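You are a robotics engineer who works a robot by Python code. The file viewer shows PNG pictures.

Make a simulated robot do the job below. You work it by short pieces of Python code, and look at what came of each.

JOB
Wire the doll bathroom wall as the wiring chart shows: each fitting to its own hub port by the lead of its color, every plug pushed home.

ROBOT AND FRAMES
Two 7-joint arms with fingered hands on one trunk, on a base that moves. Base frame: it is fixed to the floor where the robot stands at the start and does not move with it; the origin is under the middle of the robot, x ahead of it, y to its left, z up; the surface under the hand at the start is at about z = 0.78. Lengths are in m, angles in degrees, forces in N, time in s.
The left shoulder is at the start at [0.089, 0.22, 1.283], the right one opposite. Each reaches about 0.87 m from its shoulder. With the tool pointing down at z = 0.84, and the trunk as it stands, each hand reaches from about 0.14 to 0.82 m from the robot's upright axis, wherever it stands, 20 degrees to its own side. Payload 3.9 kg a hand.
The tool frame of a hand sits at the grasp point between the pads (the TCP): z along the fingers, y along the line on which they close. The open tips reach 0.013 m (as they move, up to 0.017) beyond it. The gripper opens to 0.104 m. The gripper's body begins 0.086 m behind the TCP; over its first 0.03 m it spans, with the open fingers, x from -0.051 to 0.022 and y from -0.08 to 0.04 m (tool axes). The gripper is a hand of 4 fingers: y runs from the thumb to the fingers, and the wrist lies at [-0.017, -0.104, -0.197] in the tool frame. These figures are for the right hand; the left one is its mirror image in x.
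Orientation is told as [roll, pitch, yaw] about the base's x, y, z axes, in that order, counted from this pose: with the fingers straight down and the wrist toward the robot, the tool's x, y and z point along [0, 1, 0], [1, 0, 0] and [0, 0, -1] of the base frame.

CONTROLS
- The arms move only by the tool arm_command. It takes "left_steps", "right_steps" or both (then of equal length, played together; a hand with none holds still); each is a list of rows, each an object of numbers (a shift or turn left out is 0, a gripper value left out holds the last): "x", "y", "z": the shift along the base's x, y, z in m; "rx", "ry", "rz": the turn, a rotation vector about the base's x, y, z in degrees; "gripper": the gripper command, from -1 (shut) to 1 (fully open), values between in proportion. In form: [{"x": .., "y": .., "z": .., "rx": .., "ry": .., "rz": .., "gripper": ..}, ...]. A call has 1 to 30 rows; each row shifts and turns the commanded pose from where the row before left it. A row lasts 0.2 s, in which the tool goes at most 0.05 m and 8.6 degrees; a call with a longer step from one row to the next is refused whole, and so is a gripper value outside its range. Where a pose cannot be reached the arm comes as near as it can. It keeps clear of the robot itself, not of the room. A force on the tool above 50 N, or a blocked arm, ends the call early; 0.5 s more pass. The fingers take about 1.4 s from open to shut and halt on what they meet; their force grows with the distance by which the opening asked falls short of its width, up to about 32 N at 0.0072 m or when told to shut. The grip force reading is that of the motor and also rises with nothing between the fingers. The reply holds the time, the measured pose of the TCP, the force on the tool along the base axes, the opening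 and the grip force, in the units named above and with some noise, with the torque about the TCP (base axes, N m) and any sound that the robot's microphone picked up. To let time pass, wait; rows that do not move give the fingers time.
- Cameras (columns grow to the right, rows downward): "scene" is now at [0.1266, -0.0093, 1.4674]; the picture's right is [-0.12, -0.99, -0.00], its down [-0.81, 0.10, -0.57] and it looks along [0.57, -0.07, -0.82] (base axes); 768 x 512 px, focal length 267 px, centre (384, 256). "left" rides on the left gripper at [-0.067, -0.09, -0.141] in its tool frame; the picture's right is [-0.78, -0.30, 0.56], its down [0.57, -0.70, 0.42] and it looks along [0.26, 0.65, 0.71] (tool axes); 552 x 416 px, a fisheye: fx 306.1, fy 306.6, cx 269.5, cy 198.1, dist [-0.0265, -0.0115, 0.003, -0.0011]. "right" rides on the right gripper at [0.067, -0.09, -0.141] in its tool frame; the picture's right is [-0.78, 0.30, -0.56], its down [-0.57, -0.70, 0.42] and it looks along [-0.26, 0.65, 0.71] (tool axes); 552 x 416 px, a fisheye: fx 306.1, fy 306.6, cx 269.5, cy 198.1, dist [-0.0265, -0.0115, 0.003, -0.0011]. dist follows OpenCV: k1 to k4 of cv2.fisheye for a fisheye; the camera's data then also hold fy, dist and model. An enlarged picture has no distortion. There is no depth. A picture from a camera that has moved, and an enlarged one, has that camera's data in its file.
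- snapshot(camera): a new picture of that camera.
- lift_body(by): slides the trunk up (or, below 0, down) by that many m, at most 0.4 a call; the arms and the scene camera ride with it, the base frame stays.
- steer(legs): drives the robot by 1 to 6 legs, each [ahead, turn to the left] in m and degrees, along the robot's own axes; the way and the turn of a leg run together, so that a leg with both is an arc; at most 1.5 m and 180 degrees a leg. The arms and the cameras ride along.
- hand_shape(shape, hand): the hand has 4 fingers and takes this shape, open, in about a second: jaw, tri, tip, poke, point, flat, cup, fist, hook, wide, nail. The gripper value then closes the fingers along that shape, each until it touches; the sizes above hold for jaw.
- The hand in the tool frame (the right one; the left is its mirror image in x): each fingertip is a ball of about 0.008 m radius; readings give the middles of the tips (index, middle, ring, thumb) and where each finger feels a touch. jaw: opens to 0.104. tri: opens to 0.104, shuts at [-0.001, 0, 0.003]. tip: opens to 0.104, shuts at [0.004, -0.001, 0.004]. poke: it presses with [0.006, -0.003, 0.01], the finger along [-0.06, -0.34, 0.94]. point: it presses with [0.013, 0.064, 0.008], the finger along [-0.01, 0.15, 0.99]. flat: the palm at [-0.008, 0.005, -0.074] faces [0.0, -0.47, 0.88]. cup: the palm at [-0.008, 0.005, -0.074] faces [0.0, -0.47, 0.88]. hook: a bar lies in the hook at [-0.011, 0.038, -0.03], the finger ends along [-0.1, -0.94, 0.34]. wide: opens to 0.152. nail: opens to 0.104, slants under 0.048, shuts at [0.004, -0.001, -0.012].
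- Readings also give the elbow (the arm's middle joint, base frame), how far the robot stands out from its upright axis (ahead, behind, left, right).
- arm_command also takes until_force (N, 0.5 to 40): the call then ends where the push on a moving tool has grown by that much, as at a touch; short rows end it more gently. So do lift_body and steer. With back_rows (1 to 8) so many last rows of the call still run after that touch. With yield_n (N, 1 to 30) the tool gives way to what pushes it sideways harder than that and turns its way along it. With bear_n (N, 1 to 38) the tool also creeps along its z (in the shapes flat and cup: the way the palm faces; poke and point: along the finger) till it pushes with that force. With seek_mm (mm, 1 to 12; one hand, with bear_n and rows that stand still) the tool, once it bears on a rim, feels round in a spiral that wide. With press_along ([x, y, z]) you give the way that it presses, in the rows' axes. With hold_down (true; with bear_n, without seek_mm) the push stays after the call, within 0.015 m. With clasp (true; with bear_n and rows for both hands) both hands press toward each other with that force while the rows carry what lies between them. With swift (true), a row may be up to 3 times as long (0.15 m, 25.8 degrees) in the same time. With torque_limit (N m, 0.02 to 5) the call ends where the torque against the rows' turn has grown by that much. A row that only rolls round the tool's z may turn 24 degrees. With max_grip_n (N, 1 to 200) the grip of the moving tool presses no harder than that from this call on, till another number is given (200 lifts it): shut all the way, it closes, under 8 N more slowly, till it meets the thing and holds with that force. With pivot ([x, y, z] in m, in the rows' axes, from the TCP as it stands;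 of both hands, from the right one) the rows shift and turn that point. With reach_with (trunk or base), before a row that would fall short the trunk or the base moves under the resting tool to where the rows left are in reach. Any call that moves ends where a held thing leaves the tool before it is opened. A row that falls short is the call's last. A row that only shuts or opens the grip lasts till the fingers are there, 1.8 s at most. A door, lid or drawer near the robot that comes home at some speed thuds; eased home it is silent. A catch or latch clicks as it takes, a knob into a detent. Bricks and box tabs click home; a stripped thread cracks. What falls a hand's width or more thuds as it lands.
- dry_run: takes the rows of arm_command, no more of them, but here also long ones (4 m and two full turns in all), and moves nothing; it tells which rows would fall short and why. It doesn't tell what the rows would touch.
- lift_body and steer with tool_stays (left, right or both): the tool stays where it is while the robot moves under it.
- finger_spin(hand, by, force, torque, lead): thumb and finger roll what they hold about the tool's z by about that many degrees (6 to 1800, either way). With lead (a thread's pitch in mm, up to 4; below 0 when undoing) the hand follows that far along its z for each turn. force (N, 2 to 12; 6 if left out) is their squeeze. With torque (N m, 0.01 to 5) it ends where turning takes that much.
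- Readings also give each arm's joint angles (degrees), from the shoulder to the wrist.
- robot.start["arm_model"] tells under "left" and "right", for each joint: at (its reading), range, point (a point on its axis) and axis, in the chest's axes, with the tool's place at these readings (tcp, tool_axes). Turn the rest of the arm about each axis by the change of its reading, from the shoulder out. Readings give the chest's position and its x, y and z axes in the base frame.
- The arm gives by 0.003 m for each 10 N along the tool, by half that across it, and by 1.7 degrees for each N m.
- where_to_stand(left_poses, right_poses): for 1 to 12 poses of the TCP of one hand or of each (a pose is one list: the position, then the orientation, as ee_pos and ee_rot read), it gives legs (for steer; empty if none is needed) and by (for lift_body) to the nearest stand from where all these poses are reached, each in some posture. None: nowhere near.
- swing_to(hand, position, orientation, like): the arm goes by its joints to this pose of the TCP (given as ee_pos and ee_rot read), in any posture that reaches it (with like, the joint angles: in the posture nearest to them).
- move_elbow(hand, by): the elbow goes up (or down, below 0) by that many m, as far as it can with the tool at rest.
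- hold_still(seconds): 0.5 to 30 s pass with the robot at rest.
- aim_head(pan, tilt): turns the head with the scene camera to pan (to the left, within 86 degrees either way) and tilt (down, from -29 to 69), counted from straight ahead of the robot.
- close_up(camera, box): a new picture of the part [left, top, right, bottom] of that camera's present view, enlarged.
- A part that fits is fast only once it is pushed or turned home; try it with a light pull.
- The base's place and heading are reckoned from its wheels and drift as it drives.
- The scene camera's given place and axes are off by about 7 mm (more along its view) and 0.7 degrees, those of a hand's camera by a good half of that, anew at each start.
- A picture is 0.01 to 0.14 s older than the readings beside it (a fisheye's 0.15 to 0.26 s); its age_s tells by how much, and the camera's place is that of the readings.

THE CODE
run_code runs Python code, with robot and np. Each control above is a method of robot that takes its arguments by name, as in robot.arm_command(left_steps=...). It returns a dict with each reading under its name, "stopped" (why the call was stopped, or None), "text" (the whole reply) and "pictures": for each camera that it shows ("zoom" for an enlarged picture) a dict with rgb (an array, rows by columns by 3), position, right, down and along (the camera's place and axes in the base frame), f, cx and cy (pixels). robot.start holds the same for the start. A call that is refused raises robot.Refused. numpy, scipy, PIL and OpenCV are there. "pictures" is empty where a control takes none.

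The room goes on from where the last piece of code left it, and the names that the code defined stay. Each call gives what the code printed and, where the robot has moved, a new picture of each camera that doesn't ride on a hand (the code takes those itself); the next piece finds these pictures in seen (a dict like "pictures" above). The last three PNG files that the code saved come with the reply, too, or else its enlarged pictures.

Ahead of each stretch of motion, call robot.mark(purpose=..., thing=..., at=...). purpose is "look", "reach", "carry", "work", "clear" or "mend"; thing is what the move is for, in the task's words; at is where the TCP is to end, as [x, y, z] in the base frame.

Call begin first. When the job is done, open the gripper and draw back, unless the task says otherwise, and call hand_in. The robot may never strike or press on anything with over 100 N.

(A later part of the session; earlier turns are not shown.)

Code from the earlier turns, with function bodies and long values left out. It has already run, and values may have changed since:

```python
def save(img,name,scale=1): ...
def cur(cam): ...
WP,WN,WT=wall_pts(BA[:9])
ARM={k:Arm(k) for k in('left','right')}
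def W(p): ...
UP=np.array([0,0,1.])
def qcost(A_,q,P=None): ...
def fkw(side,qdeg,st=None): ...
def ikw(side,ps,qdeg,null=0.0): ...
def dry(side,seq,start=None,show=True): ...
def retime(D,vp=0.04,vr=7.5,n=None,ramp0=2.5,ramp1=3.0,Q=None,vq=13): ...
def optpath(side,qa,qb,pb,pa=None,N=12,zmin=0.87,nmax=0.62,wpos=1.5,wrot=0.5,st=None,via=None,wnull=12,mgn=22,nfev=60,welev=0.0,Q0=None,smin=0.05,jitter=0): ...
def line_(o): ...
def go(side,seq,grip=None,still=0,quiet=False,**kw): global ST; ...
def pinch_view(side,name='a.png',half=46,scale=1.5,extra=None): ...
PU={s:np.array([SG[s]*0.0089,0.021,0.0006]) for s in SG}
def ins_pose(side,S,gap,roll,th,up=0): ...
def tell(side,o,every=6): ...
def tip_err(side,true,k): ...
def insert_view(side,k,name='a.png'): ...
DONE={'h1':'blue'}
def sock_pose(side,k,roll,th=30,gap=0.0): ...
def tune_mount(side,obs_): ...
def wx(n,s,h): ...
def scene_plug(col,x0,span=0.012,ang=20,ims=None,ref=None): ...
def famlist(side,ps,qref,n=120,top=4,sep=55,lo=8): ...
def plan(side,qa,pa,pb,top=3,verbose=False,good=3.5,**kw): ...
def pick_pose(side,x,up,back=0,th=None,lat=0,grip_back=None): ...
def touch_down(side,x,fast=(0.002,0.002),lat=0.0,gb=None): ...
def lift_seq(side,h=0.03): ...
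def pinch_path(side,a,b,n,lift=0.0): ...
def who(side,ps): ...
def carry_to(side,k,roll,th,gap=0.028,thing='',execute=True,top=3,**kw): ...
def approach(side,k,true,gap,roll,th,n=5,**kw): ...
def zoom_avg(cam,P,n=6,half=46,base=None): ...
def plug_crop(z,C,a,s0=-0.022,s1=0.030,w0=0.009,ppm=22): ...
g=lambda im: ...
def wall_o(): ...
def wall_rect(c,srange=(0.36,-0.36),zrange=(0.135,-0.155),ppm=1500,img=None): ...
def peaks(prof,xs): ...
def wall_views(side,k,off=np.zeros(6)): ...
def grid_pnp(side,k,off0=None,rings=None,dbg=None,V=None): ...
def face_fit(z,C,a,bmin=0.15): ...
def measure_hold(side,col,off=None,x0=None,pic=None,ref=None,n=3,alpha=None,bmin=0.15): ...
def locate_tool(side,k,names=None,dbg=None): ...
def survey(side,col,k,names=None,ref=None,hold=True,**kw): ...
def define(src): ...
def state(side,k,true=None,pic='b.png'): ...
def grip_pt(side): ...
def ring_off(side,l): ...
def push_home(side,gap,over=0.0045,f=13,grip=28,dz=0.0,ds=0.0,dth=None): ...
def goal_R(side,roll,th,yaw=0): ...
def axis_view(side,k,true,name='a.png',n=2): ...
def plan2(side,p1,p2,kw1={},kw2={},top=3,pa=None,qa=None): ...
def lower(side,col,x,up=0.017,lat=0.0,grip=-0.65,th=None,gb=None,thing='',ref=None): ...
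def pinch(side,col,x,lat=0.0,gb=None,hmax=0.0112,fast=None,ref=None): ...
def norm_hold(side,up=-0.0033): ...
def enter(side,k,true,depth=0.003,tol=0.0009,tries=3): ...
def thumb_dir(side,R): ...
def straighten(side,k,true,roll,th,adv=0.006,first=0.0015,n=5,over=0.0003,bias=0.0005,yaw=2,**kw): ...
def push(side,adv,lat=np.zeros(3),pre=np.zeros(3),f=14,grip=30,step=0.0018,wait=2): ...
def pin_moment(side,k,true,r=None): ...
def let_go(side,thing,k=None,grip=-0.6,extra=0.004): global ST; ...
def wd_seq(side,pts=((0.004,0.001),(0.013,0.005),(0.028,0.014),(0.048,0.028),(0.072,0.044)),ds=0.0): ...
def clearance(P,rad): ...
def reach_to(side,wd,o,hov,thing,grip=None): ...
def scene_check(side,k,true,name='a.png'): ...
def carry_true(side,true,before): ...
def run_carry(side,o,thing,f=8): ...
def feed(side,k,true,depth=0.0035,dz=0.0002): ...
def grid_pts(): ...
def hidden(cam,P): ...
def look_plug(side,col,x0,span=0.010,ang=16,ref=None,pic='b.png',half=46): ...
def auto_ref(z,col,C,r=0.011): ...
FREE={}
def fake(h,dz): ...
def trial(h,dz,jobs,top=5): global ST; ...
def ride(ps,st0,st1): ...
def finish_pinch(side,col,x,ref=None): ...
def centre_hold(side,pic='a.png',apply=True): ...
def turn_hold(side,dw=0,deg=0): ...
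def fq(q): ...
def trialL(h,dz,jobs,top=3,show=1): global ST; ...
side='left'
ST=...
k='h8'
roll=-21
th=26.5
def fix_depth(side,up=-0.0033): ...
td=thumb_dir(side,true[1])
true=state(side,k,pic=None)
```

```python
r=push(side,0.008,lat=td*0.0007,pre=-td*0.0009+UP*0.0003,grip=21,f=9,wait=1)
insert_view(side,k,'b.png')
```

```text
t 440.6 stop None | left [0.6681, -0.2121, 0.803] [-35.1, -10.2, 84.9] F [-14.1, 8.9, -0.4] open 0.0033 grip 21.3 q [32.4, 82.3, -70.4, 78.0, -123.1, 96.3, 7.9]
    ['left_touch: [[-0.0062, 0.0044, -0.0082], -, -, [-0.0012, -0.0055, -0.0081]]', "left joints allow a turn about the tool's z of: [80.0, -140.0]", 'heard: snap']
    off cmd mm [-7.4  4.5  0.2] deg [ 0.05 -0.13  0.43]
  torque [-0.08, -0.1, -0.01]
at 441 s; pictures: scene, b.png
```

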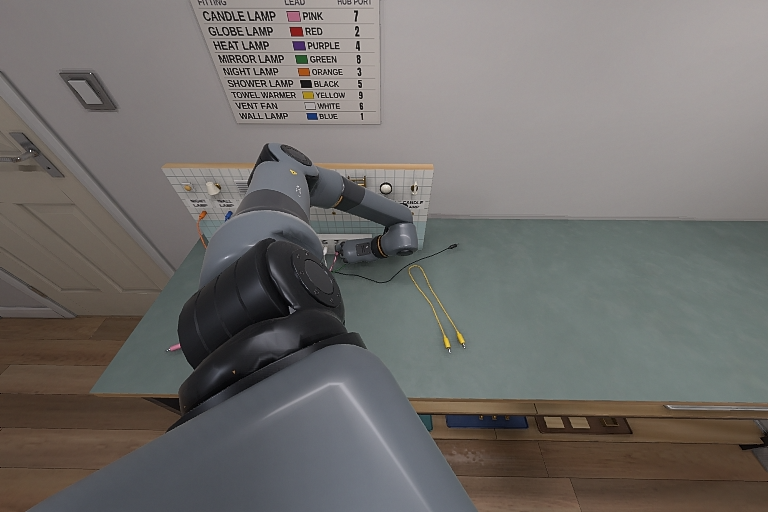

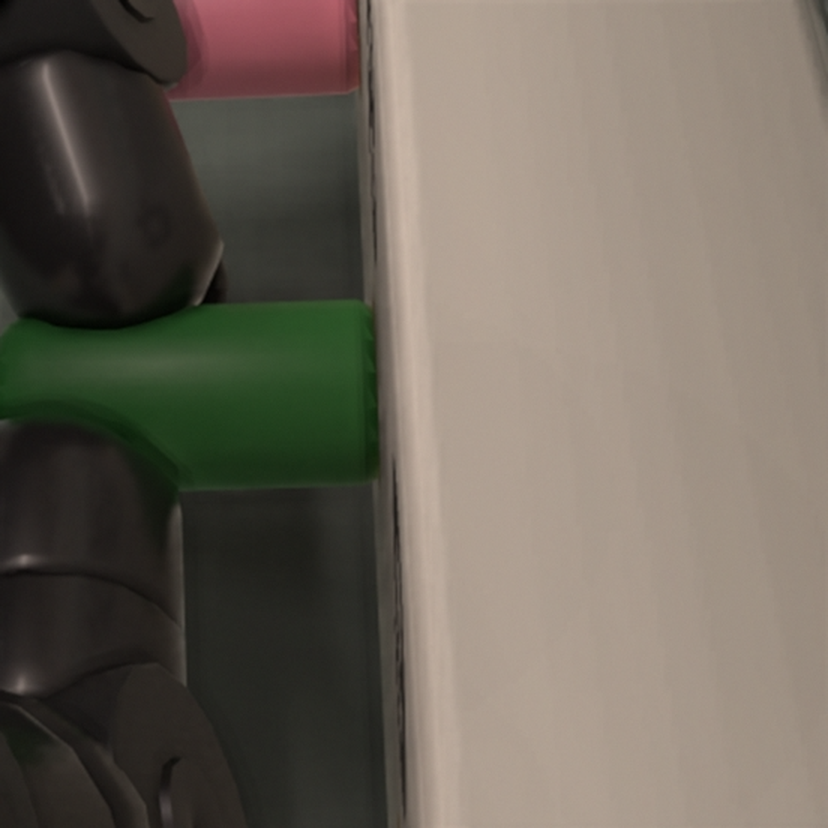

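```python
DONE['h8']='green'; let_go(side,'green plug in hub port 8')
col='yellow'; k='h9'; roll=-21; th=26.5; BACK=0.0072
wd=wd_seq(side)
_,n,s,hh=FREE['y1']; x=scene_plug(col,wx(n,s,hh)); hov=pick_pose(side,x,0.045,back=0.02)
o1,o2=plan2(side,hov,sock_pose(side,k,roll,th,0.045),kw1=dict(zmin=0.88,nmax=0.60),kw2=dict(zmin=0.88,nmax=0.60),pa=wd[-1],top=4); tell(side,o1,10); tell(side,o2,10)
save(cur(side)['rgb'],'a.png',1.5)
```

```text
t 442.6 stop None | left [0.6641, -0.2097, 0.8001] [-35.3, -10.0, 84.7] F [1.2, -0.2, 0.3] open 0.0214 grip 0.1 q [31.9, 83.0, -70.4, 80.0, -123.1, 96.4, 9.3]
    ["left joints allow a turn about the tool's z of: [80.0, -130.0]"]
yellow n,s [ 0.4087 -0.1946] head -170.8 1.0 0.94
  reach ('cost 3.4 mg 13 rows 32 simerr 0.000', [-10, 90, -39, 129, 32, -20, 74], [-11, 90, -37, 129, 34, -21, 72], 0.034) 
     then ('cost 3.5 mg 15 rows 32 simerr 0.000', [41, 80, -79, 82, -115, 100, 15], [41, 80, -79, 82, -115, 100, 15], 0.019)
  reach ('cost 3.6 mg 13 rows 30 simerr 0.000', [-2, 91, -39, 113, -92, 18, -158], [6, 94, -48, 113, -89, 14, -158], 0.034) 
     then ('cost 3.0 mg 10 rows 28 simerr 0.000', [29, 79, -62, 82, -122, 105, 12], [27, 78, -60, 82, -123, 106, 12], 0.019)
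  reach ('cost 5.2 mg 11 rows 31 simerr 0.000', [92, 90, -136, 118, -148, 5, -82], [91, 91, -136, 117, -140, 3, -91], 0.034) 
     then ('cost 2.6 mg 11 rows 26 simerr 0.000', [72, 76, -125, 80, -96, 86, 19], [71, 76, -123, 80, -97, 86, 18], 0.019)
cost 3.40 margin 13 {'wall': 0.067, 'lamps': 0.038, 'hub': 0.082, 'room': 0.252, 'table': 0.034, 'plugs': 0.064}
     [0.619 0.071 0.859] head -4 elev 4 [  31   92  -69  100 -118  102   19]
     [ 0.568 -0.003  0.886] head 26 elev -8 [ 30  97 -60  98 -84  93  31]
     [ 0.514 -0.082  0.893] head 55 elev -28 [ 24  99 -57  97 -52  77  40]
     [ 0.473 -0.163  0.891] head 96 elev -42 [ 14  97 -55 102 -23  55  44]
     [ 0.449 -0.228  0.893] head 139 elev -36 [  4  93 -49 112   2  31  47]
     [ 0.438 -0.249  0.879] head 166 elev -16 [ -6  87 -39 122  19   6  57]
     [ 0.436 -0.19   0.825] head -171 elev -0 [-10  90 -39 129  32 -20  74]
cost 3.55 margin 15 {'wall': 0.04, 'lamps': 0.026, 'hub': 0.048, 'room': 0.225, 'table': 0.019, 'plugs': 0.03}
     [ 0.436 -0.19   0.825] head -171 elev -0 [-11  90 -37 129  34 -21  72]
     [ 0.439 -0.251  0.878] head 166 elev -16 [ -6  87 -39 122  22   5  54]
     [ 0.447 -0.239  0.894] head 142 elev -36 [  6  91 -50 112   5  31  46]
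     [ 0.466 -0.186  0.896] head 99 elev -44 [ 18  94 -58 102 -21  55  44]
     [ 0.506 -0.119  0.897] head 57 elev -32 [ 30  95 -61  95 -50  78  41]
     [ 0.572 -0.047  0.878] head 28 elev -11 [ 39  91 -66  91 -81  94  31]
     [0.65  0.035 0.816] head -1 elev 1 [  41   80  -79   82 -115  100   15]
at 443 s; pictures: scene, b.png, a.png
```

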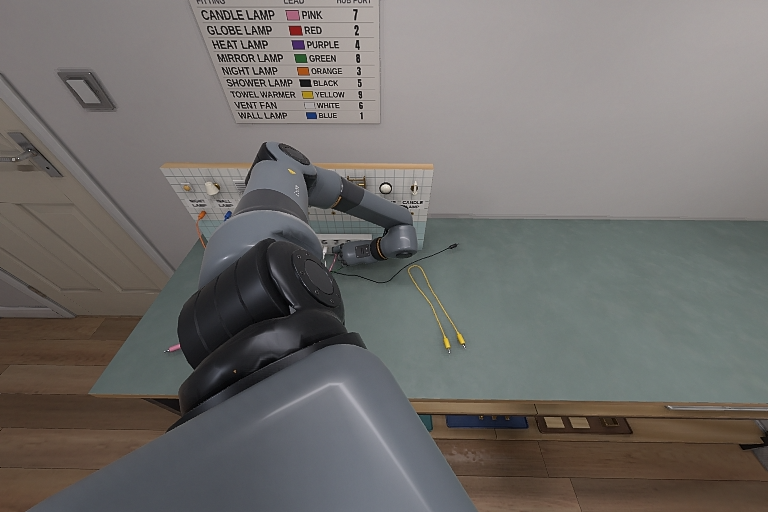

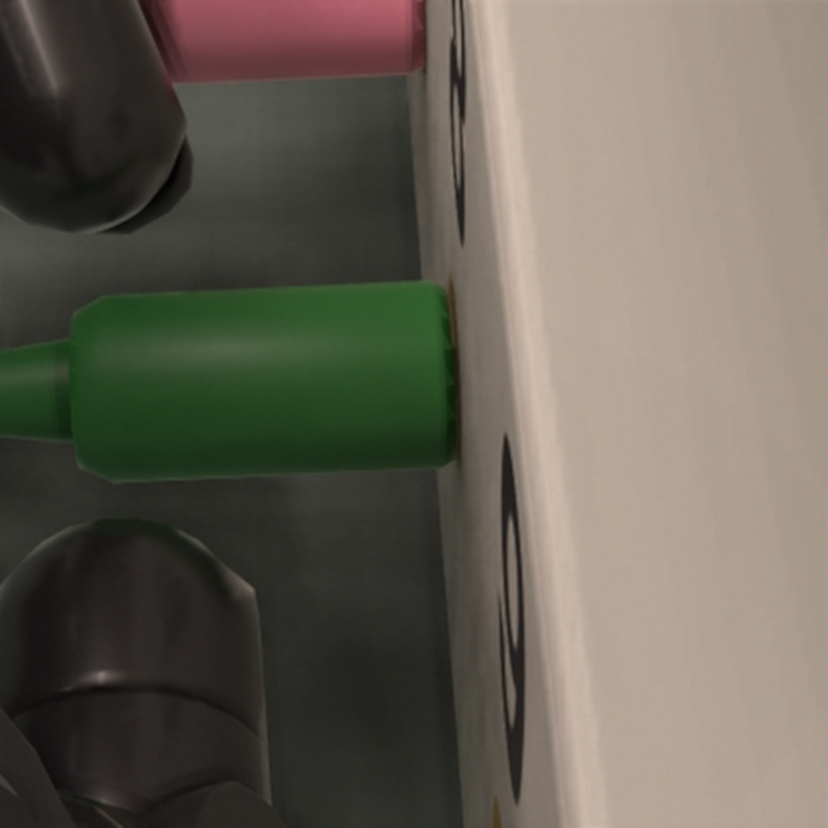

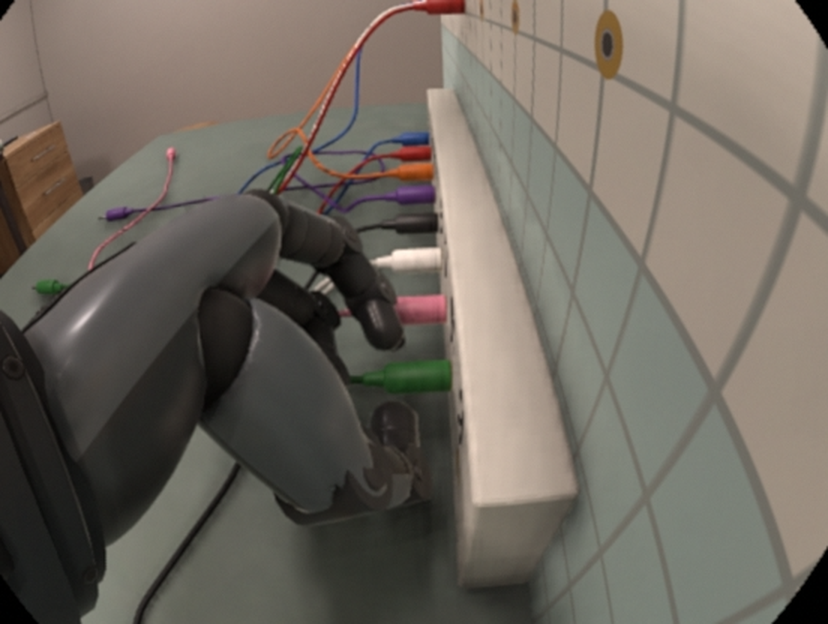

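```python
print(ikw(side,pick_pose(side,x,0.009),o1['qend']))
r=reach_to(side,wd,o1,hov,'yellow plug')
x,_,_=look_plug(side,col,x); save(cur(side)['rgb'],'a.png',1.5)
```

```text
(array([-11.2586,  79.8287, -40.2715, 125.9495,  27.6306, -24.4116,  70.6876]), np.float64(4.716741175064465e-05))
every row is in reach
t 451.1 stop None | left [0.3187, -0.3498, 0.8108] [-23.7, 8.5, -82.9] F [0.2, 0.0, 0.4] open 0.0214 grip 0.0 q [-12.5, 88.7, -35.5, 130.0, 35.0, -22.4, 71.0]
    ["left joints allow a turn about the tool's z of: [10.0, -120.0]"]
    off cmd mm [-2.1 -0.2 -0.9] deg [ 0.28 -0.    0.14]
plug [ 0.2958 -0.3425] n,s [ 0.4088 -0.1942] head -170.9 inl 0.98 sc 0.88 | pinch rel (fwd,left,up) mm [-25.2  -0.2  44.7]
at 451 s; pictures: scene, b.png, a.png
```

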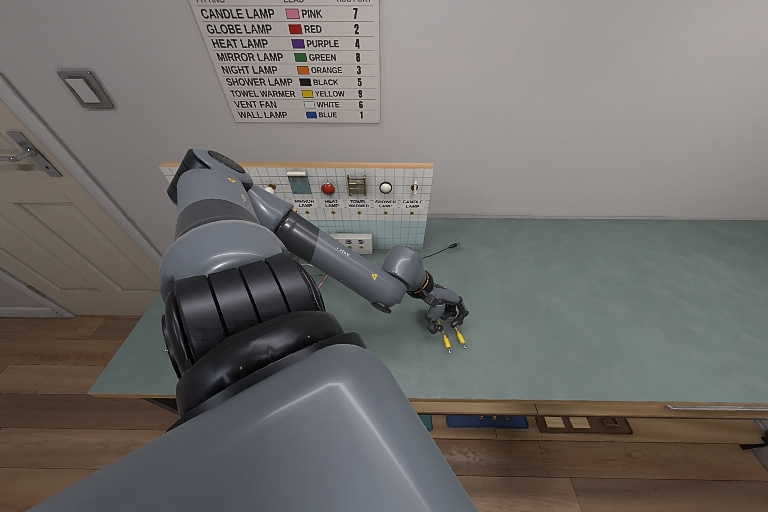

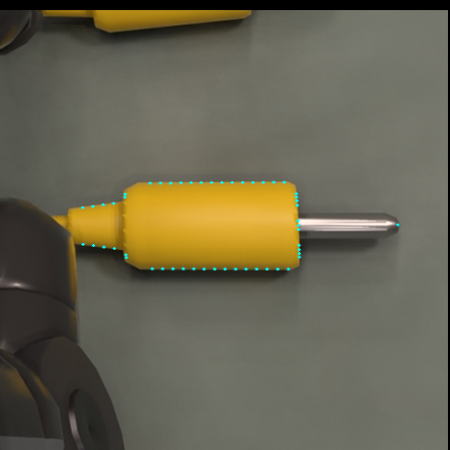

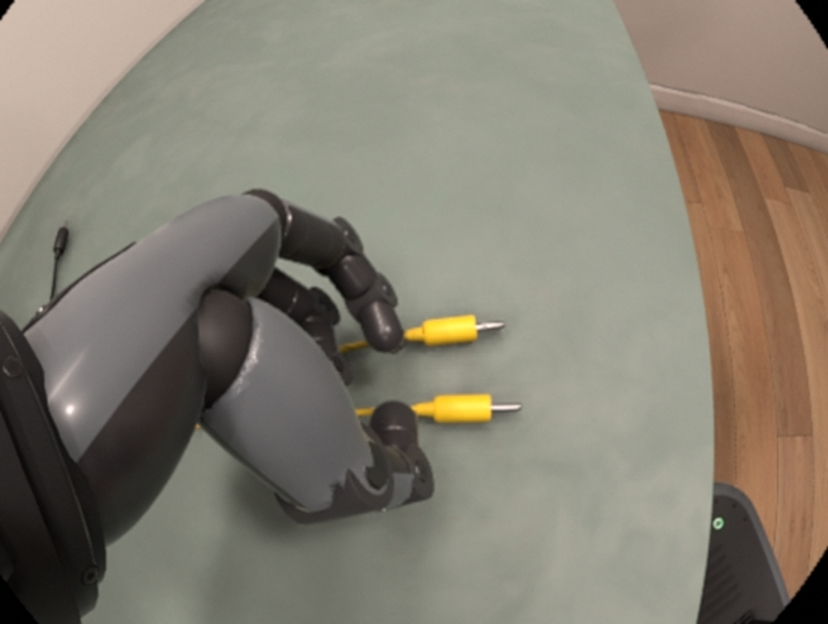

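```python
x,_,_=lower(side,col,x,up=0.019,lat=0.003,thing='yellow plug'); pinch_view(side,'a.png',half=60,scale=1.0)
```

```text
t 452.4 stop None | left [0.3041, -0.3433, 0.7859] [-24.0, 8.0, -83.4] F [0.0, 0.2, -0.2] open 0.018 grip 0.0 q [-13.3, 81.8, -37.6, 127.9, 29.4, -24.2, 69.8]
    ['left_touch: [[-0.0095, 0.0347, -0.008], -, -, -]', "left joints allow a turn about the tool's z of: [20.0, -130.0]"]
    off cmd mm [ 0.  -0.8 -0.1] deg [ 0.02  0.13 -0.08]
plug [ 0.296  -0.3425] n,s [ 0.409  -0.1941] head -171.0 inl 0.98 sc 0.84 | pinch rel (fwd,left,up) mm [-7.4 -3.  19.1]
at 453 s; pictures: scene, b.png, a.png
```

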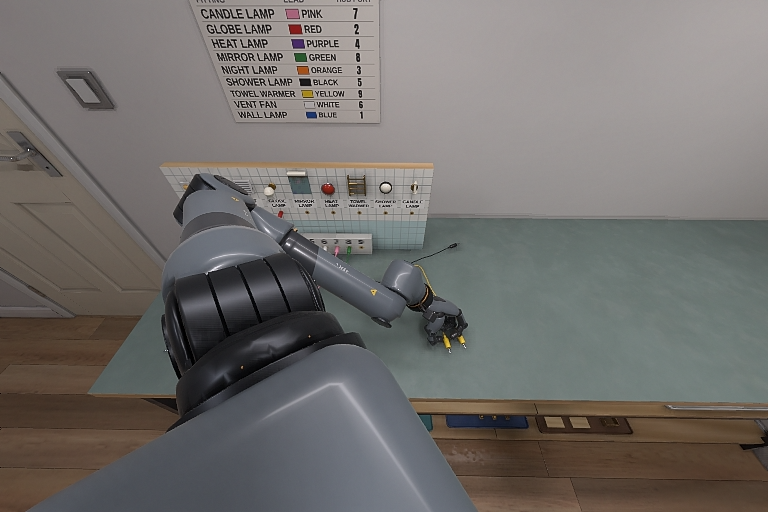

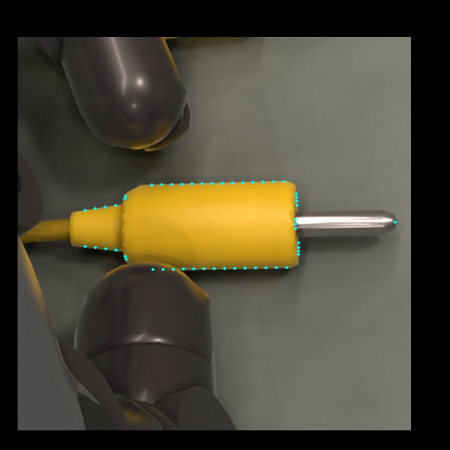

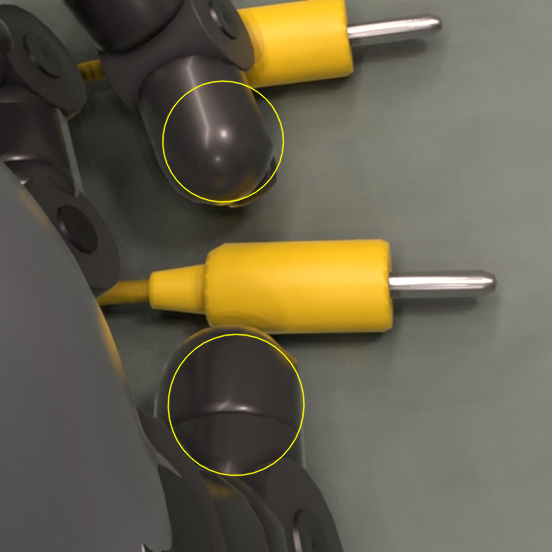

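```python
ok=pinch(side,col,x,lat=0.010,hmax=0.0118,fast=[0.001,0.0015,0.002,0.002]); print(ok)
if ok:
    norm_hold(side); o=carry_to(side,k,roll,th,thing='yellow plug to hub port 9',execute=False,top=3,zmin=0.88,nmax=0.58); print(o['ok'],len(o['all']))
```

```text
t 454.7 stop stopped in row 8 (left hand): the force on the tool changed by as much as was asked; the commanded pose now lies on the row's line, as far along as the tool got | left [0.3047, -0.3374, 0.777] [-24.0, 8.0, -83.4] F [-0.3, -0.4, 0.7] open 0.018 grip 0.1 q [-14.7, 80.8, -37.6, 127.0, 28.1, -23.3, 69.5]
    ['left_touch: [[-0.0034, 0.0206, -0.0052], -, -, -]', "left joints allow a turn about the tool's z of: [20.0, -130.0]", "stopped in row 8 (left hand): the force on the tool changed by as much as was asked; the commanded pose now lies on the row's line, as far along as the tool got"]
    off cmd mm [0. 0. 0.] deg [0. 0. 0.]
   pinch height mm 10.2 torque [0.02, -0.03, 0.0]
t 456.4 stop None | left [0.305, -0.3365, 0.7762] [-24.0, 8.0, -83.4] F [-0.6, 1.3, 3.4] open 0.0071 grip 4.7 q [-14.6, 80.7, -37.7, 126.8, 28.1, -23.2, 69.4]
    ['left_mean force: [0.34, 0.89, 2.86]', 'left_touch: [[-0.0058, 0.0044, -0.0107], -, -, [-0.0009, -0.0074, -0.0094]]', 'right_mean force: [0.48, 0.23, -0.28]', "left joints allow a turn about the tool's z of: [20.0, -130.0]"]
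[[-0.0081, 0.0093, -0.0114], [0.0109, -0.0029, -0.0558], [0.0299, -0.0067, -0.062], [-0.0014, -0.0127, -0.0141]]
   pinch height mm 10.2
plug [ 0.2965 -0.3355] n,s [ 0.4065 -0.1875] head -166.1 inl 0.75 sc 0.78 | pinch rel (fwd,left,up) mm [-9.6 -0.4 10.2]
  plug centre from pinch (fwd,left,up) mm [ 9.6  1.2 -4.3] tilt 24.9 side 5.2
True
     ('cost 3.6 mg 12 rows 33 simerr 0.000', [37, 82, -74, 86, -119, 101, 11], [37, 82, -74, 86, -119, 101, 11], 0.018)
     ('cost 3.9 mg 12 rows 32 simerr 0.000', [37, 84, -83, 106, 64, -101, -148], [37, 84, -83, 106, 65, -101, -148], 0.018)
     ('cost 3.3 mg 10 rows 26 simerr 0.000', [4, 1, 26, 85, -55, -105, 139], [4, 1, 26, 85, -55, -105, 139], 0.018)
every row is in reach
cost 3.31 margin 10 {'wall': 0.048, 'lamps': 0.059, 'hub': 0.052, 'room': 0.233, 'table': 0.018, 'plugs': 0.029}
     [ 0.416 -0.185  0.824] head -171 elev 0 [-17  87 -33 132  30 -23  73]
     [ 0.455 -0.233  0.857] head -162 elev -4 [-21  72 -23 129  13 -29  79]
     [ 0.493 -0.248  0.885] head -148 elev -5 [-25  56 -16 128  -3 -34  85]
     [ 0.522 -0.236  0.895] head -132 elev -4 [-27  41 -13 126 -19 -40  91]
     [ 0.543 -0.209  0.896] head -115 elev -3 [-29  28 -12 125 -34 -48  98]
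     [ 0.556 -0.174  0.897] head -98 elev -2 [-29  18 -11 124 -47 -59 105]
     [ 0.564 -0.135  0.898] head -79 elev -1 [-27  10 -10 122 -56 -72 112]
     [ 0.571 -0.094  0.896] head -61 elev 0 [-23   3  -7 118 -62 -84 117]
     [ 0.583 -0.054  0.884] head -42 elev 1 [-16  -1   0 111 -65 -94 123]
     [ 0.61  -0.012  0.854] head -24 elev 1 [  -7   -2   12  100  -62 -101  130]
     [0.649 0.034 0.815] head -5 elev -0 [   4    1   26   85  -55 -105  139]
True 32
at 456 s; pictures: scene, b.png, a.png
```

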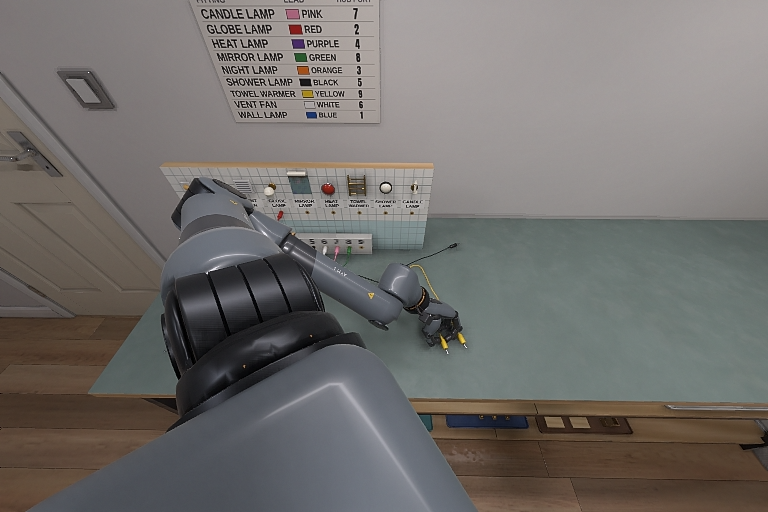

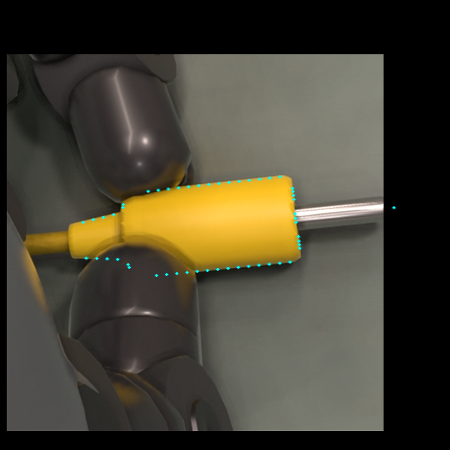

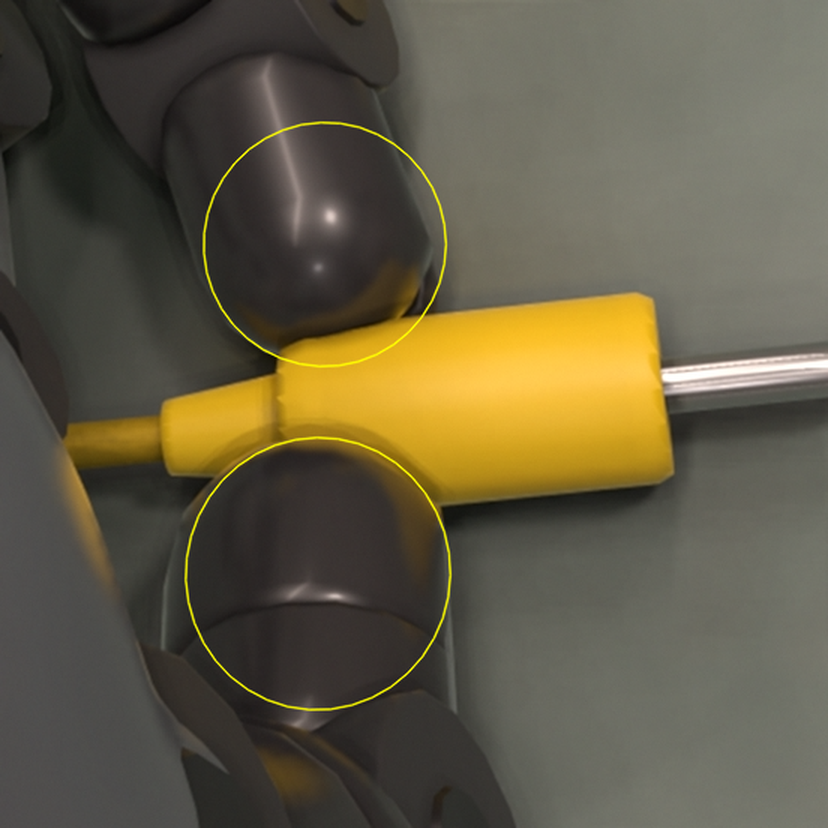

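```python
for q_ in([4,1,26,85,-55,-105,139],[37,82,-74,86,-119,101,11]):
    q=np.array(q_,float); print(q_)
    for gap,t_ in((0.003,26.5),(-0.006,30),(-0.018,30)):
        q=ikw(side,ins_pose(side,WP[k],gap,roll,t_),q)[0]; print('   ',gap,q.round(),int(qcost(ARM[side],np.radians(q)).min()),'elbow',W(fkw(side,q)[2][3]).round(2))
    ps=ins_pose(side,WP[k],0.06,roll,30,up=0.044); qa=ikw(side,ps,q)[0]; print('    wd',qa.round())
    _,n,s,hh=FREE['y2']; plan2(side,pick_pose(side,wx(n,s,hh),0.045,back=0.02),sock_pose(side,'f7',0,28,0.045),kw1=dict(zmin=0.88,nmax=0.60),kw2=dict(zmin=0.89,nmax=0.58),pa=ps,qa=qa)
```

```text
[4, 1, 26, 85, -55, -105, 139]
    0.003 [   7.    5.   28.   80.  -54. -104.  139.] 10 elbow [0.29 0.03 0.93]
    -0.006 [   7.    5.   27.   79.  -54. -101.  142.] 13 elbow [0.29 0.03 0.93]
    -0.018 [   8.    7.   28.   77.  -53. -101.  142.] 14 elbow [0.3  0.03 0.93]
    wd [  -1.   -3.   23.   98.  -59. -108.  136.]
  reach ('cost 1.9 mg 7 rows 24 simerr 0.000', [-18, 14, 1, 126, 31, -76, 16], [-18, 14, 1, 126, 31, -76, 16], 0.034) 
     then ('cost 3.7 mg 10 rows 33 simerr 0.000', [-48, 111, 15, 117, 80, -86, -152], [-44, 112, 11, 117, 80, -86, -152], 0.034)
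[37, 82, -74, 86, -119, 101, 11]
    0.003 [  38.   81.  -74.   80. -120.  100.    7.] 15 elbow [0.51 0.11 1.17]
    -0.006 [  38.   80.  -74.   80. -123.   98.    9.] 16 elbow [0.51 0.11 1.17]
    -0.018 [  38.   80.  -74.   78. -123.   98.    7.] 17 elbow [0.51 0.11 1.17]
    wd [  38.   89.  -73.   99. -118.  105.   19.]
  reach ('cost 2.7 mg 10 rows 26 simerr 0.000', [29, 93, -67, 112, -105, 16, -133], [32, 93, -71, 112, -105, 15, -133], 0.034) 
     then ('cost 1.9 mg 22 rows 26 simerr 0.000', [38, 109, -67, 101, -101, 87, 8], [38, 109, -66, 101, -101, 87, 8], 0.034)
  reach ('cost 3.3 mg 10 rows 33 simerr 0.000', [3, 88, -50, 127, 28, -24, 85], [3, 88, -49, 127, 28, -24, 84], 0.034) 
     then ('cost 2.8 mg 17 rows 31 simerr 0.000', [11, 108, -38, 99, -101, 88, 8], [11, 108, -39, 99, -101, 88, 8], 0.034)
at 456 s; pictures: none, as the robot has not moved
```

```python
ls=lift_seq(side); q1,_=ikw(side,ls[-1],ST[side+'_joint angles']); pb=ins_pose(side,WP[k],0.028,roll,th)
o=optpath(side,q1,np.array([37,82,-74,86,-119,101,11.]),pb,pa=ls[-1],zmin=0.885,nmax=0.58); print(line_(o)); tell(side,o,6)
rest=retime(o['seq'],Q=o['Q'],ramp0=2,ramp1=4.5,vp=0.035); t=dry(side,ls+rest)
if t.startswith('every'):
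    robot.mark(purpose='carry',thing='yellow plug to hub port 9',at=[float(v) for v in pb[0]])
    go(side,ls,grip=-1,max_grip_n=8); pinch_view(side,'a.png')
```

```text
('cost 3.6 mg 12 rows 33 simerr 0.000', [37, 82, -74, 86, -119, 101, 11], [37, 82, -74, 86, -119, 101, 11], 0.018)
cost 3.62 margin 12 {'wall': 0.048, 'lamps': 0.027, 'hub': 0.052, 'room': 0.233, 'table': 0.018, 'plugs': 0.029}
     [ 0.416 -0.185  0.824] head -171 elev 0 [-17  87 -33 132  30 -23  73]
     [ 0.426 -0.225  0.86 ] head 174 elev -8 [-14  88 -34 127  25  -4  61]
     [ 0.434 -0.242  0.889] head 161 elev -20 [ -8  90 -38 122  18  13  52]
     [ 0.442 -0.233  0.899] head 146 elev -32 [ -1  92 -45 115   8  29  47]
     [ 0.452 -0.208  0.902] head 124 elev -42 [  7  95 -50 108  -7  44  45]
     [ 0.466 -0.175  0.903] head 96 elev -44 [ 15  96 -53 102 -23  58  44]
     [ 0.487 -0.137  0.904] head 69 elev -39 [ 22  96 -55  98 -40  72  42]
     [ 0.519 -0.097  0.902] head 46 elev -28 [ 28  95 -56  96 -58  84  38]
     [ 0.558 -0.057  0.89 ] head 29 elev -15 [ 33  93 -59  94 -77  94  31]
     [ 0.603 -0.013  0.857] head 13 elev -5 [ 36  88 -65  91 -97  99  22]
     [0.649 0.034 0.815] head -5 elev -0 [  37   82  -74   86 -119  101   11]
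every row is in reach
t 457.9 stop None | left [0.3059, -0.3344, 0.8078] [-23.9, 8.1, -83.3] F [-0.3, 0.8, -0.1] open 0.0056 grip 4.0 q [-17.7, 86.9, -32.9, 131.7, 29.8, -23.0, 72.6]
    ['left_touch: [[-0.0064, 0.0041, -0.0114], -, -, [-0.0022, -0.0075, -0.0098]]', "left joints allow a turn about the tool's z of: [20.0, -120.0]"]
    off cmd mm [ 0.9  2.1 -2.4] deg [ 0.11 -0.09  0.09]
at 458 s; pictures: scene, a.png
```

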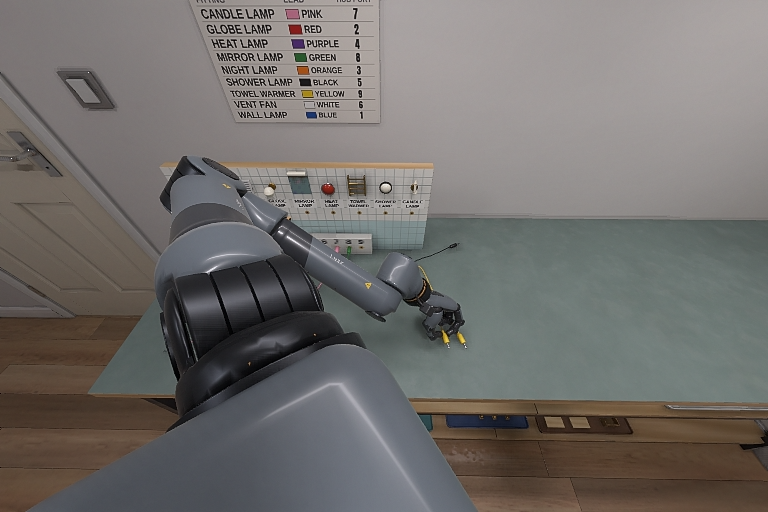

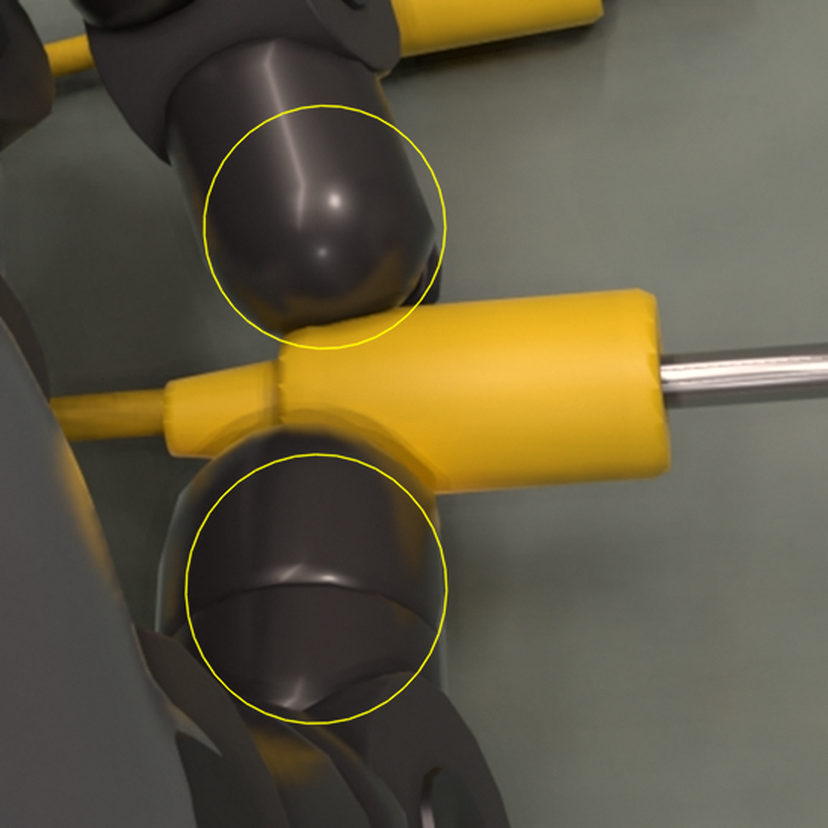

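```python
r=go(side,rest,grip=-1,still=1,max_grip_n=8)
save(cur(side)['rgb'],'b.png',1.5)
if not r['stopped']: true=survey(side,col,k); fix_depth(side); print(tip_err(side,true,k)*1000)
```

```text
t 465.4 stop None | left [0.6107, -0.2271, 0.8009] [-30.9, -11.4, 82.5] F [-0.5, -0.2, -0.2] open 0.0042 grip 4.1 q [35.5, 81.3, -72.5, 85.2, -119.8, 101.1, 11.0]
    ['left_touch: [[-0.0062, 0.0049, -0.0097], -, -, [-0.0026, -0.0073, -0.0091]]', "left joints allow a turn about the tool's z of: [90.0, -140.0]"]
    off cmd mm [ 0.2 -0.5 -1.5] deg [-0.    0.08  0.01]
  grid pts 291 inliers 1.00 median 0.15 rings res mm [ 0.11 -0.04] off [ 1.  -2.4 -0.6 -9.3 -6.  -6.2]
  plug centre from pinch (fwd,left,up) mm [ 9.9  0.4 -3.8] tilt 22.8 side 4.9
  fit [0.58] coarse 0.79 face alpha 3.1 (np.float64(0.9), np.float64(0.82)) res mm side 0.01 {4: [0.08, 0.11, -0.39, 0.3], 5: [-0.06]} prior [-0.2  0.8 -1.4]
  rings ['h9'] tip - socket (n,s,z) mm [-28.82  -0.89  -1.14] axis yaw -1.0 elev 3.3 camera [ -43. -111.  124.]
  at pinch (fwd,left,up) [ 0.24 -0.63 -3.3 ] moved -0.51
[-28.7837  -1.2249  -0.7592]
at 465 s; pictures: scene, b.png, survey.png
```

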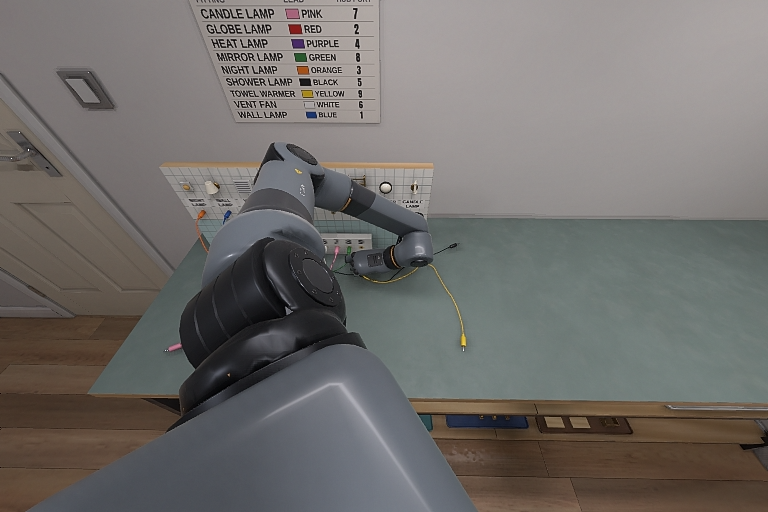

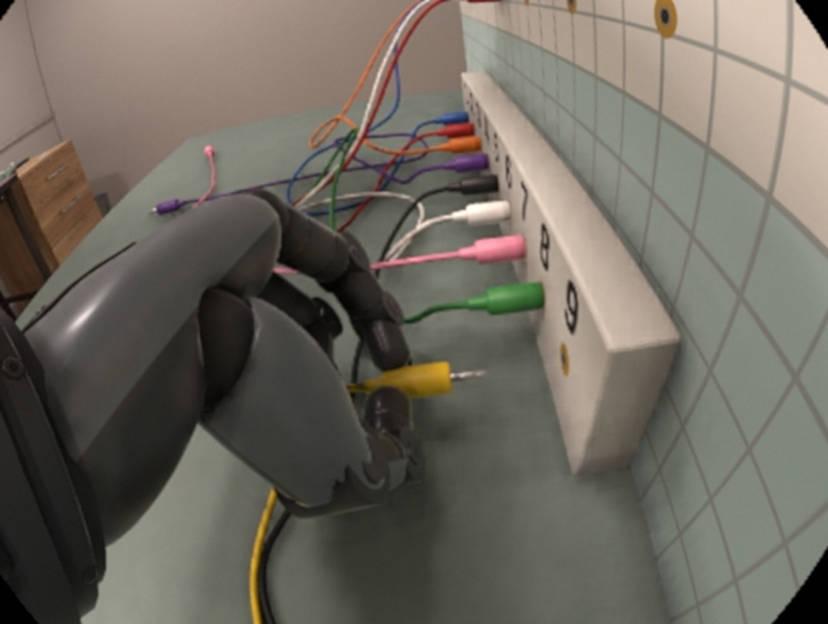

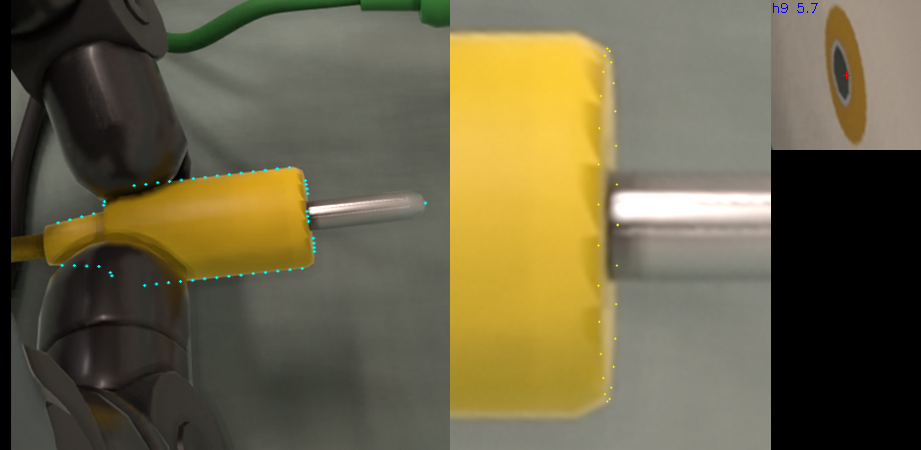

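```python
robot.mark(purpose='carry',thing='yellow plug to hub port 9',at=[float(v) for v in ins_pose(side,WP[k],0.0035,roll,th)[0]])
approach(side,k,true,0.0038,roll,th,n=6,until_force=2.5)
true=survey(side,col,k); fix_depth(side); print(tip_err(side,true,k)*1000); insert_view(side,k,'b.png')
```

```text
t 467.0 stop None | left [0.6345, -0.2359, 0.8018] [-30.9, -11.5, 82.4] F [1.0, -0.9, 1.2] open 0.0042 grip 3.8 q [36.3, 80.6, -72.4, 80.3, -120.6, 99.8, 6.8]
    ['left_touch: [[-0.0063, 0.0037, -0.0101], -, -, [-0.002, -0.0077, -0.0087]]', "left joints allow a turn about the tool's z of: [90.0, -150.0]"]
    off cmd mm [ 0.5 -0.6 -1.3] deg [-0.26  0.45  0.23]
  grid pts 298 inliers 1.00 median 0.16 rings res mm [ 0.13 -0.03] off [-2.5 -0.9 -0.5  0.3 -2.   0.3]
  plug centre from pinch (fwd,left,up) mm [ 9.8  0.4 -3.6] tilt 23.2 side 4.7
  fit [0.56] coarse 0.80 face alpha 2.9 (np.float64(0.89), np.float64(0.85)) res mm side 0.01 {4: [0.08, 0.09, -0.34, -0.19], 5: [-0.45]} prior [-0.2  0.6 -1.1]
  rings ['h9'] tip - socket (n,s,z) mm [-4.36  0.7  -0.04] axis yaw -1.6 elev 2.8 camera [ -19. -111.  124.]
  at pinch (fwd,left,up) [ 0.2  -0.56 -3.3 ] moved -0.35
[-4.3348  0.4663  0.2214]
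at 467 s; pictures: scene, survey.png, b.png
```

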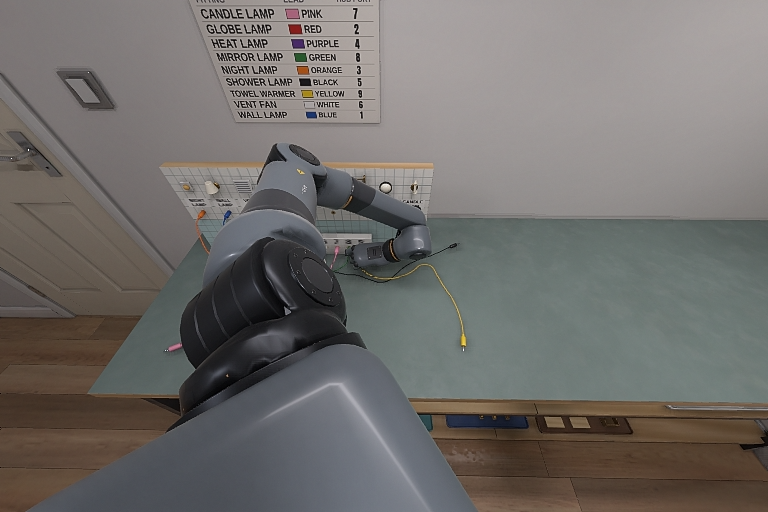

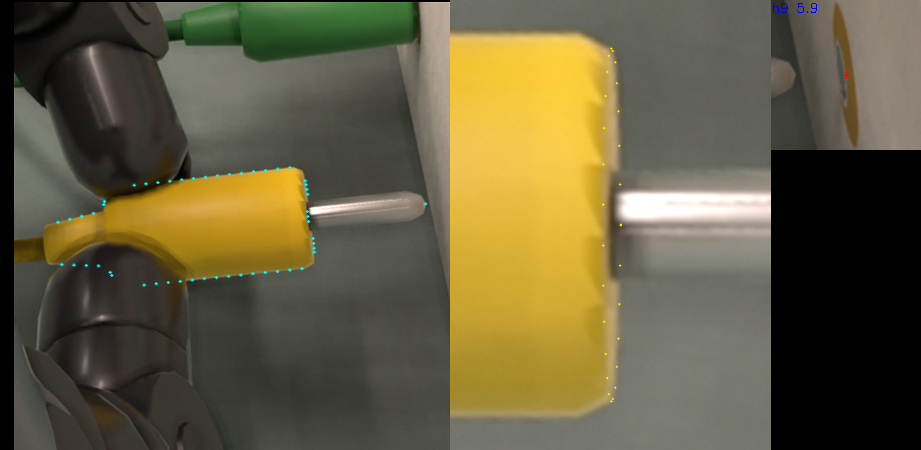

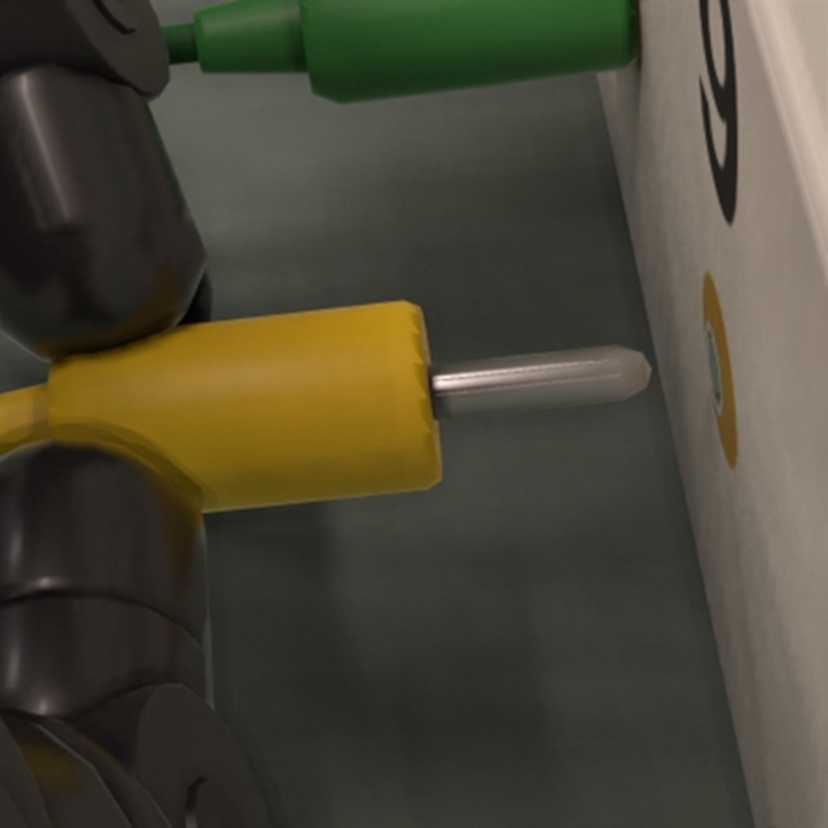

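```python
robot.mark(purpose='work',thing='yellow plug into hub port 9',at=[float(v) for v in ins_pose(side,WP[k],-0.014,roll,th+3)[0]])
feed(side,k,true,depth=0.0033,dz=0.0)
true=state(side,k,pic=None); axis_view(side,k,true)
```

```text
t 469.0 stop stopped in row 7 (left hand): the force on the tool changed by as much as was asked; the commanded pose now lies on the row's line, as far along as the tool got | left [0.6398, -0.238, 0.8007] [-31.0, -11.5, 82.4] F [-0.8, 0.2, -0.3] open 0.0041 grip 4.7 q [36.5, 80.2, -72.4, 78.9, -120.9, 99.5, 5.8]
    ['left_touch: [[-0.0043, 0.0047, -0.0087], -, -, [-0.0032, -0.0071, -0.0089]]', "left joints allow a turn about the tool's z of: [90.0, -150.0]", "stopped in row 7 (left hand): the force on the tool changed by as much as was asked; the commanded pose now lies on the row's line, as far along as the tool got"]
    off cmd mm [0. 0. 0.] deg [0. 0. 0.]
  grid pts 266 inliers 1.00 median 0.16 rings res mm [] off [-0.  -1.3  0.6  0.9 -0.9  0.1]
  free-hold tip [ 3.13  0.3  -0.5 ] grip point [-32.46   1.28  -2.32] F(n,s,z) [-0.8 -0.1 -0.3] [(3, 1, 'plugs'), (17, 3, 'table'), (17, 9, 'wall')]
  index, thumb [array([-32. ,  11.4,   3.4]), array([-33.4, -10.6,  -4.7])]
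at 469 s; pictures: scene, a.png
```

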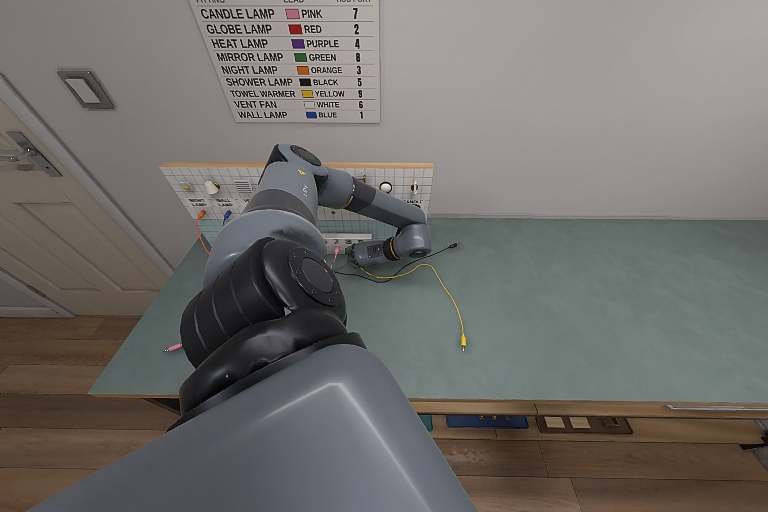

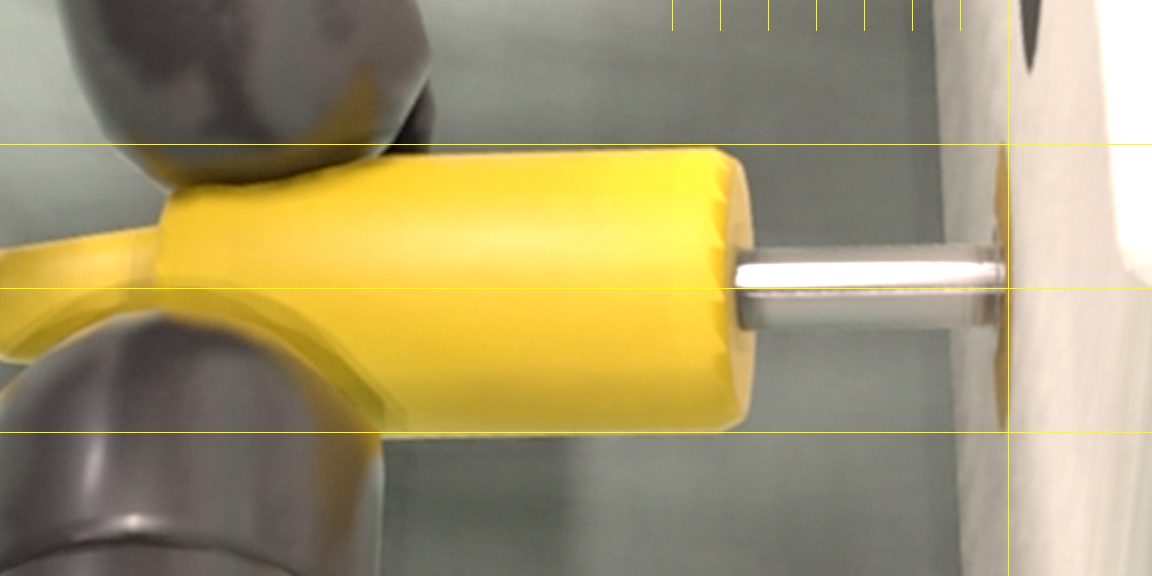

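```python
for yw in(0,3):
    R=goal_R(side,-21,th+3,yw); print(yw,W(R@PU[side])*1000)
straighten(side,k,true,-21,th+3,adv=0.0033,first=0.0004,n=4,over=0.0005,bias=0.0005,yaw=2.5,until_force=6.5)
true=state(side,k,pic=None); axis_view(side,k,true); pin_moment(side,k,true)
```

```text
0 [ 1.8858 21.2277  8.1485]
3 [ 0.6932 21.2907  8.1728]
t 470.4 stop None | left [0.6421, -0.2425, 0.8037] [-34.5, -10.1, 84.9] F [-2.6, 0.7, -1.5] open 0.0044 grip 8.0 q [36.8, 79.5, -72.1, 78.4, -121.8, 100.1, 9.7]
    ['left_touch: [[-0.0043, 0.0038, -0.0079], -, -, [-0.0033, -0.0067, -0.0078]]', "left joints allow a turn about the tool's z of: [90.0, -140.0]"]
    off cmd mm [-0.5 -1.4  0.3] deg [0.02 0.19 0.2 ]
  grid pts 291 inliers 1.00 median 0.16 rings res mm [0.05 0.6 ] off [-0.4 -1.   0.6  0.9  0.5 -1.3]
  free-hold tip [ 5.65 -1.6   4.91] grip point [-29.76  -1.74   0.77] F(n,s,z) [-2.7 -0.4 -1.5] [(6, 1, 'plugs'), (18, 3, 'hub'), (19, 9, 'wall')]
  index, thumb [array([-30.5,   8.8,   6.6]), array([-31.5, -12.8,  -0.6])]
  F [-2.7 -0.4 -1.5] moment on pin (n,s,z) [ 0.04  -0.059  0.05 ] -> shift ds -2.0 dz -1.7 mm
at 470 s; pictures: scene, a.png
```

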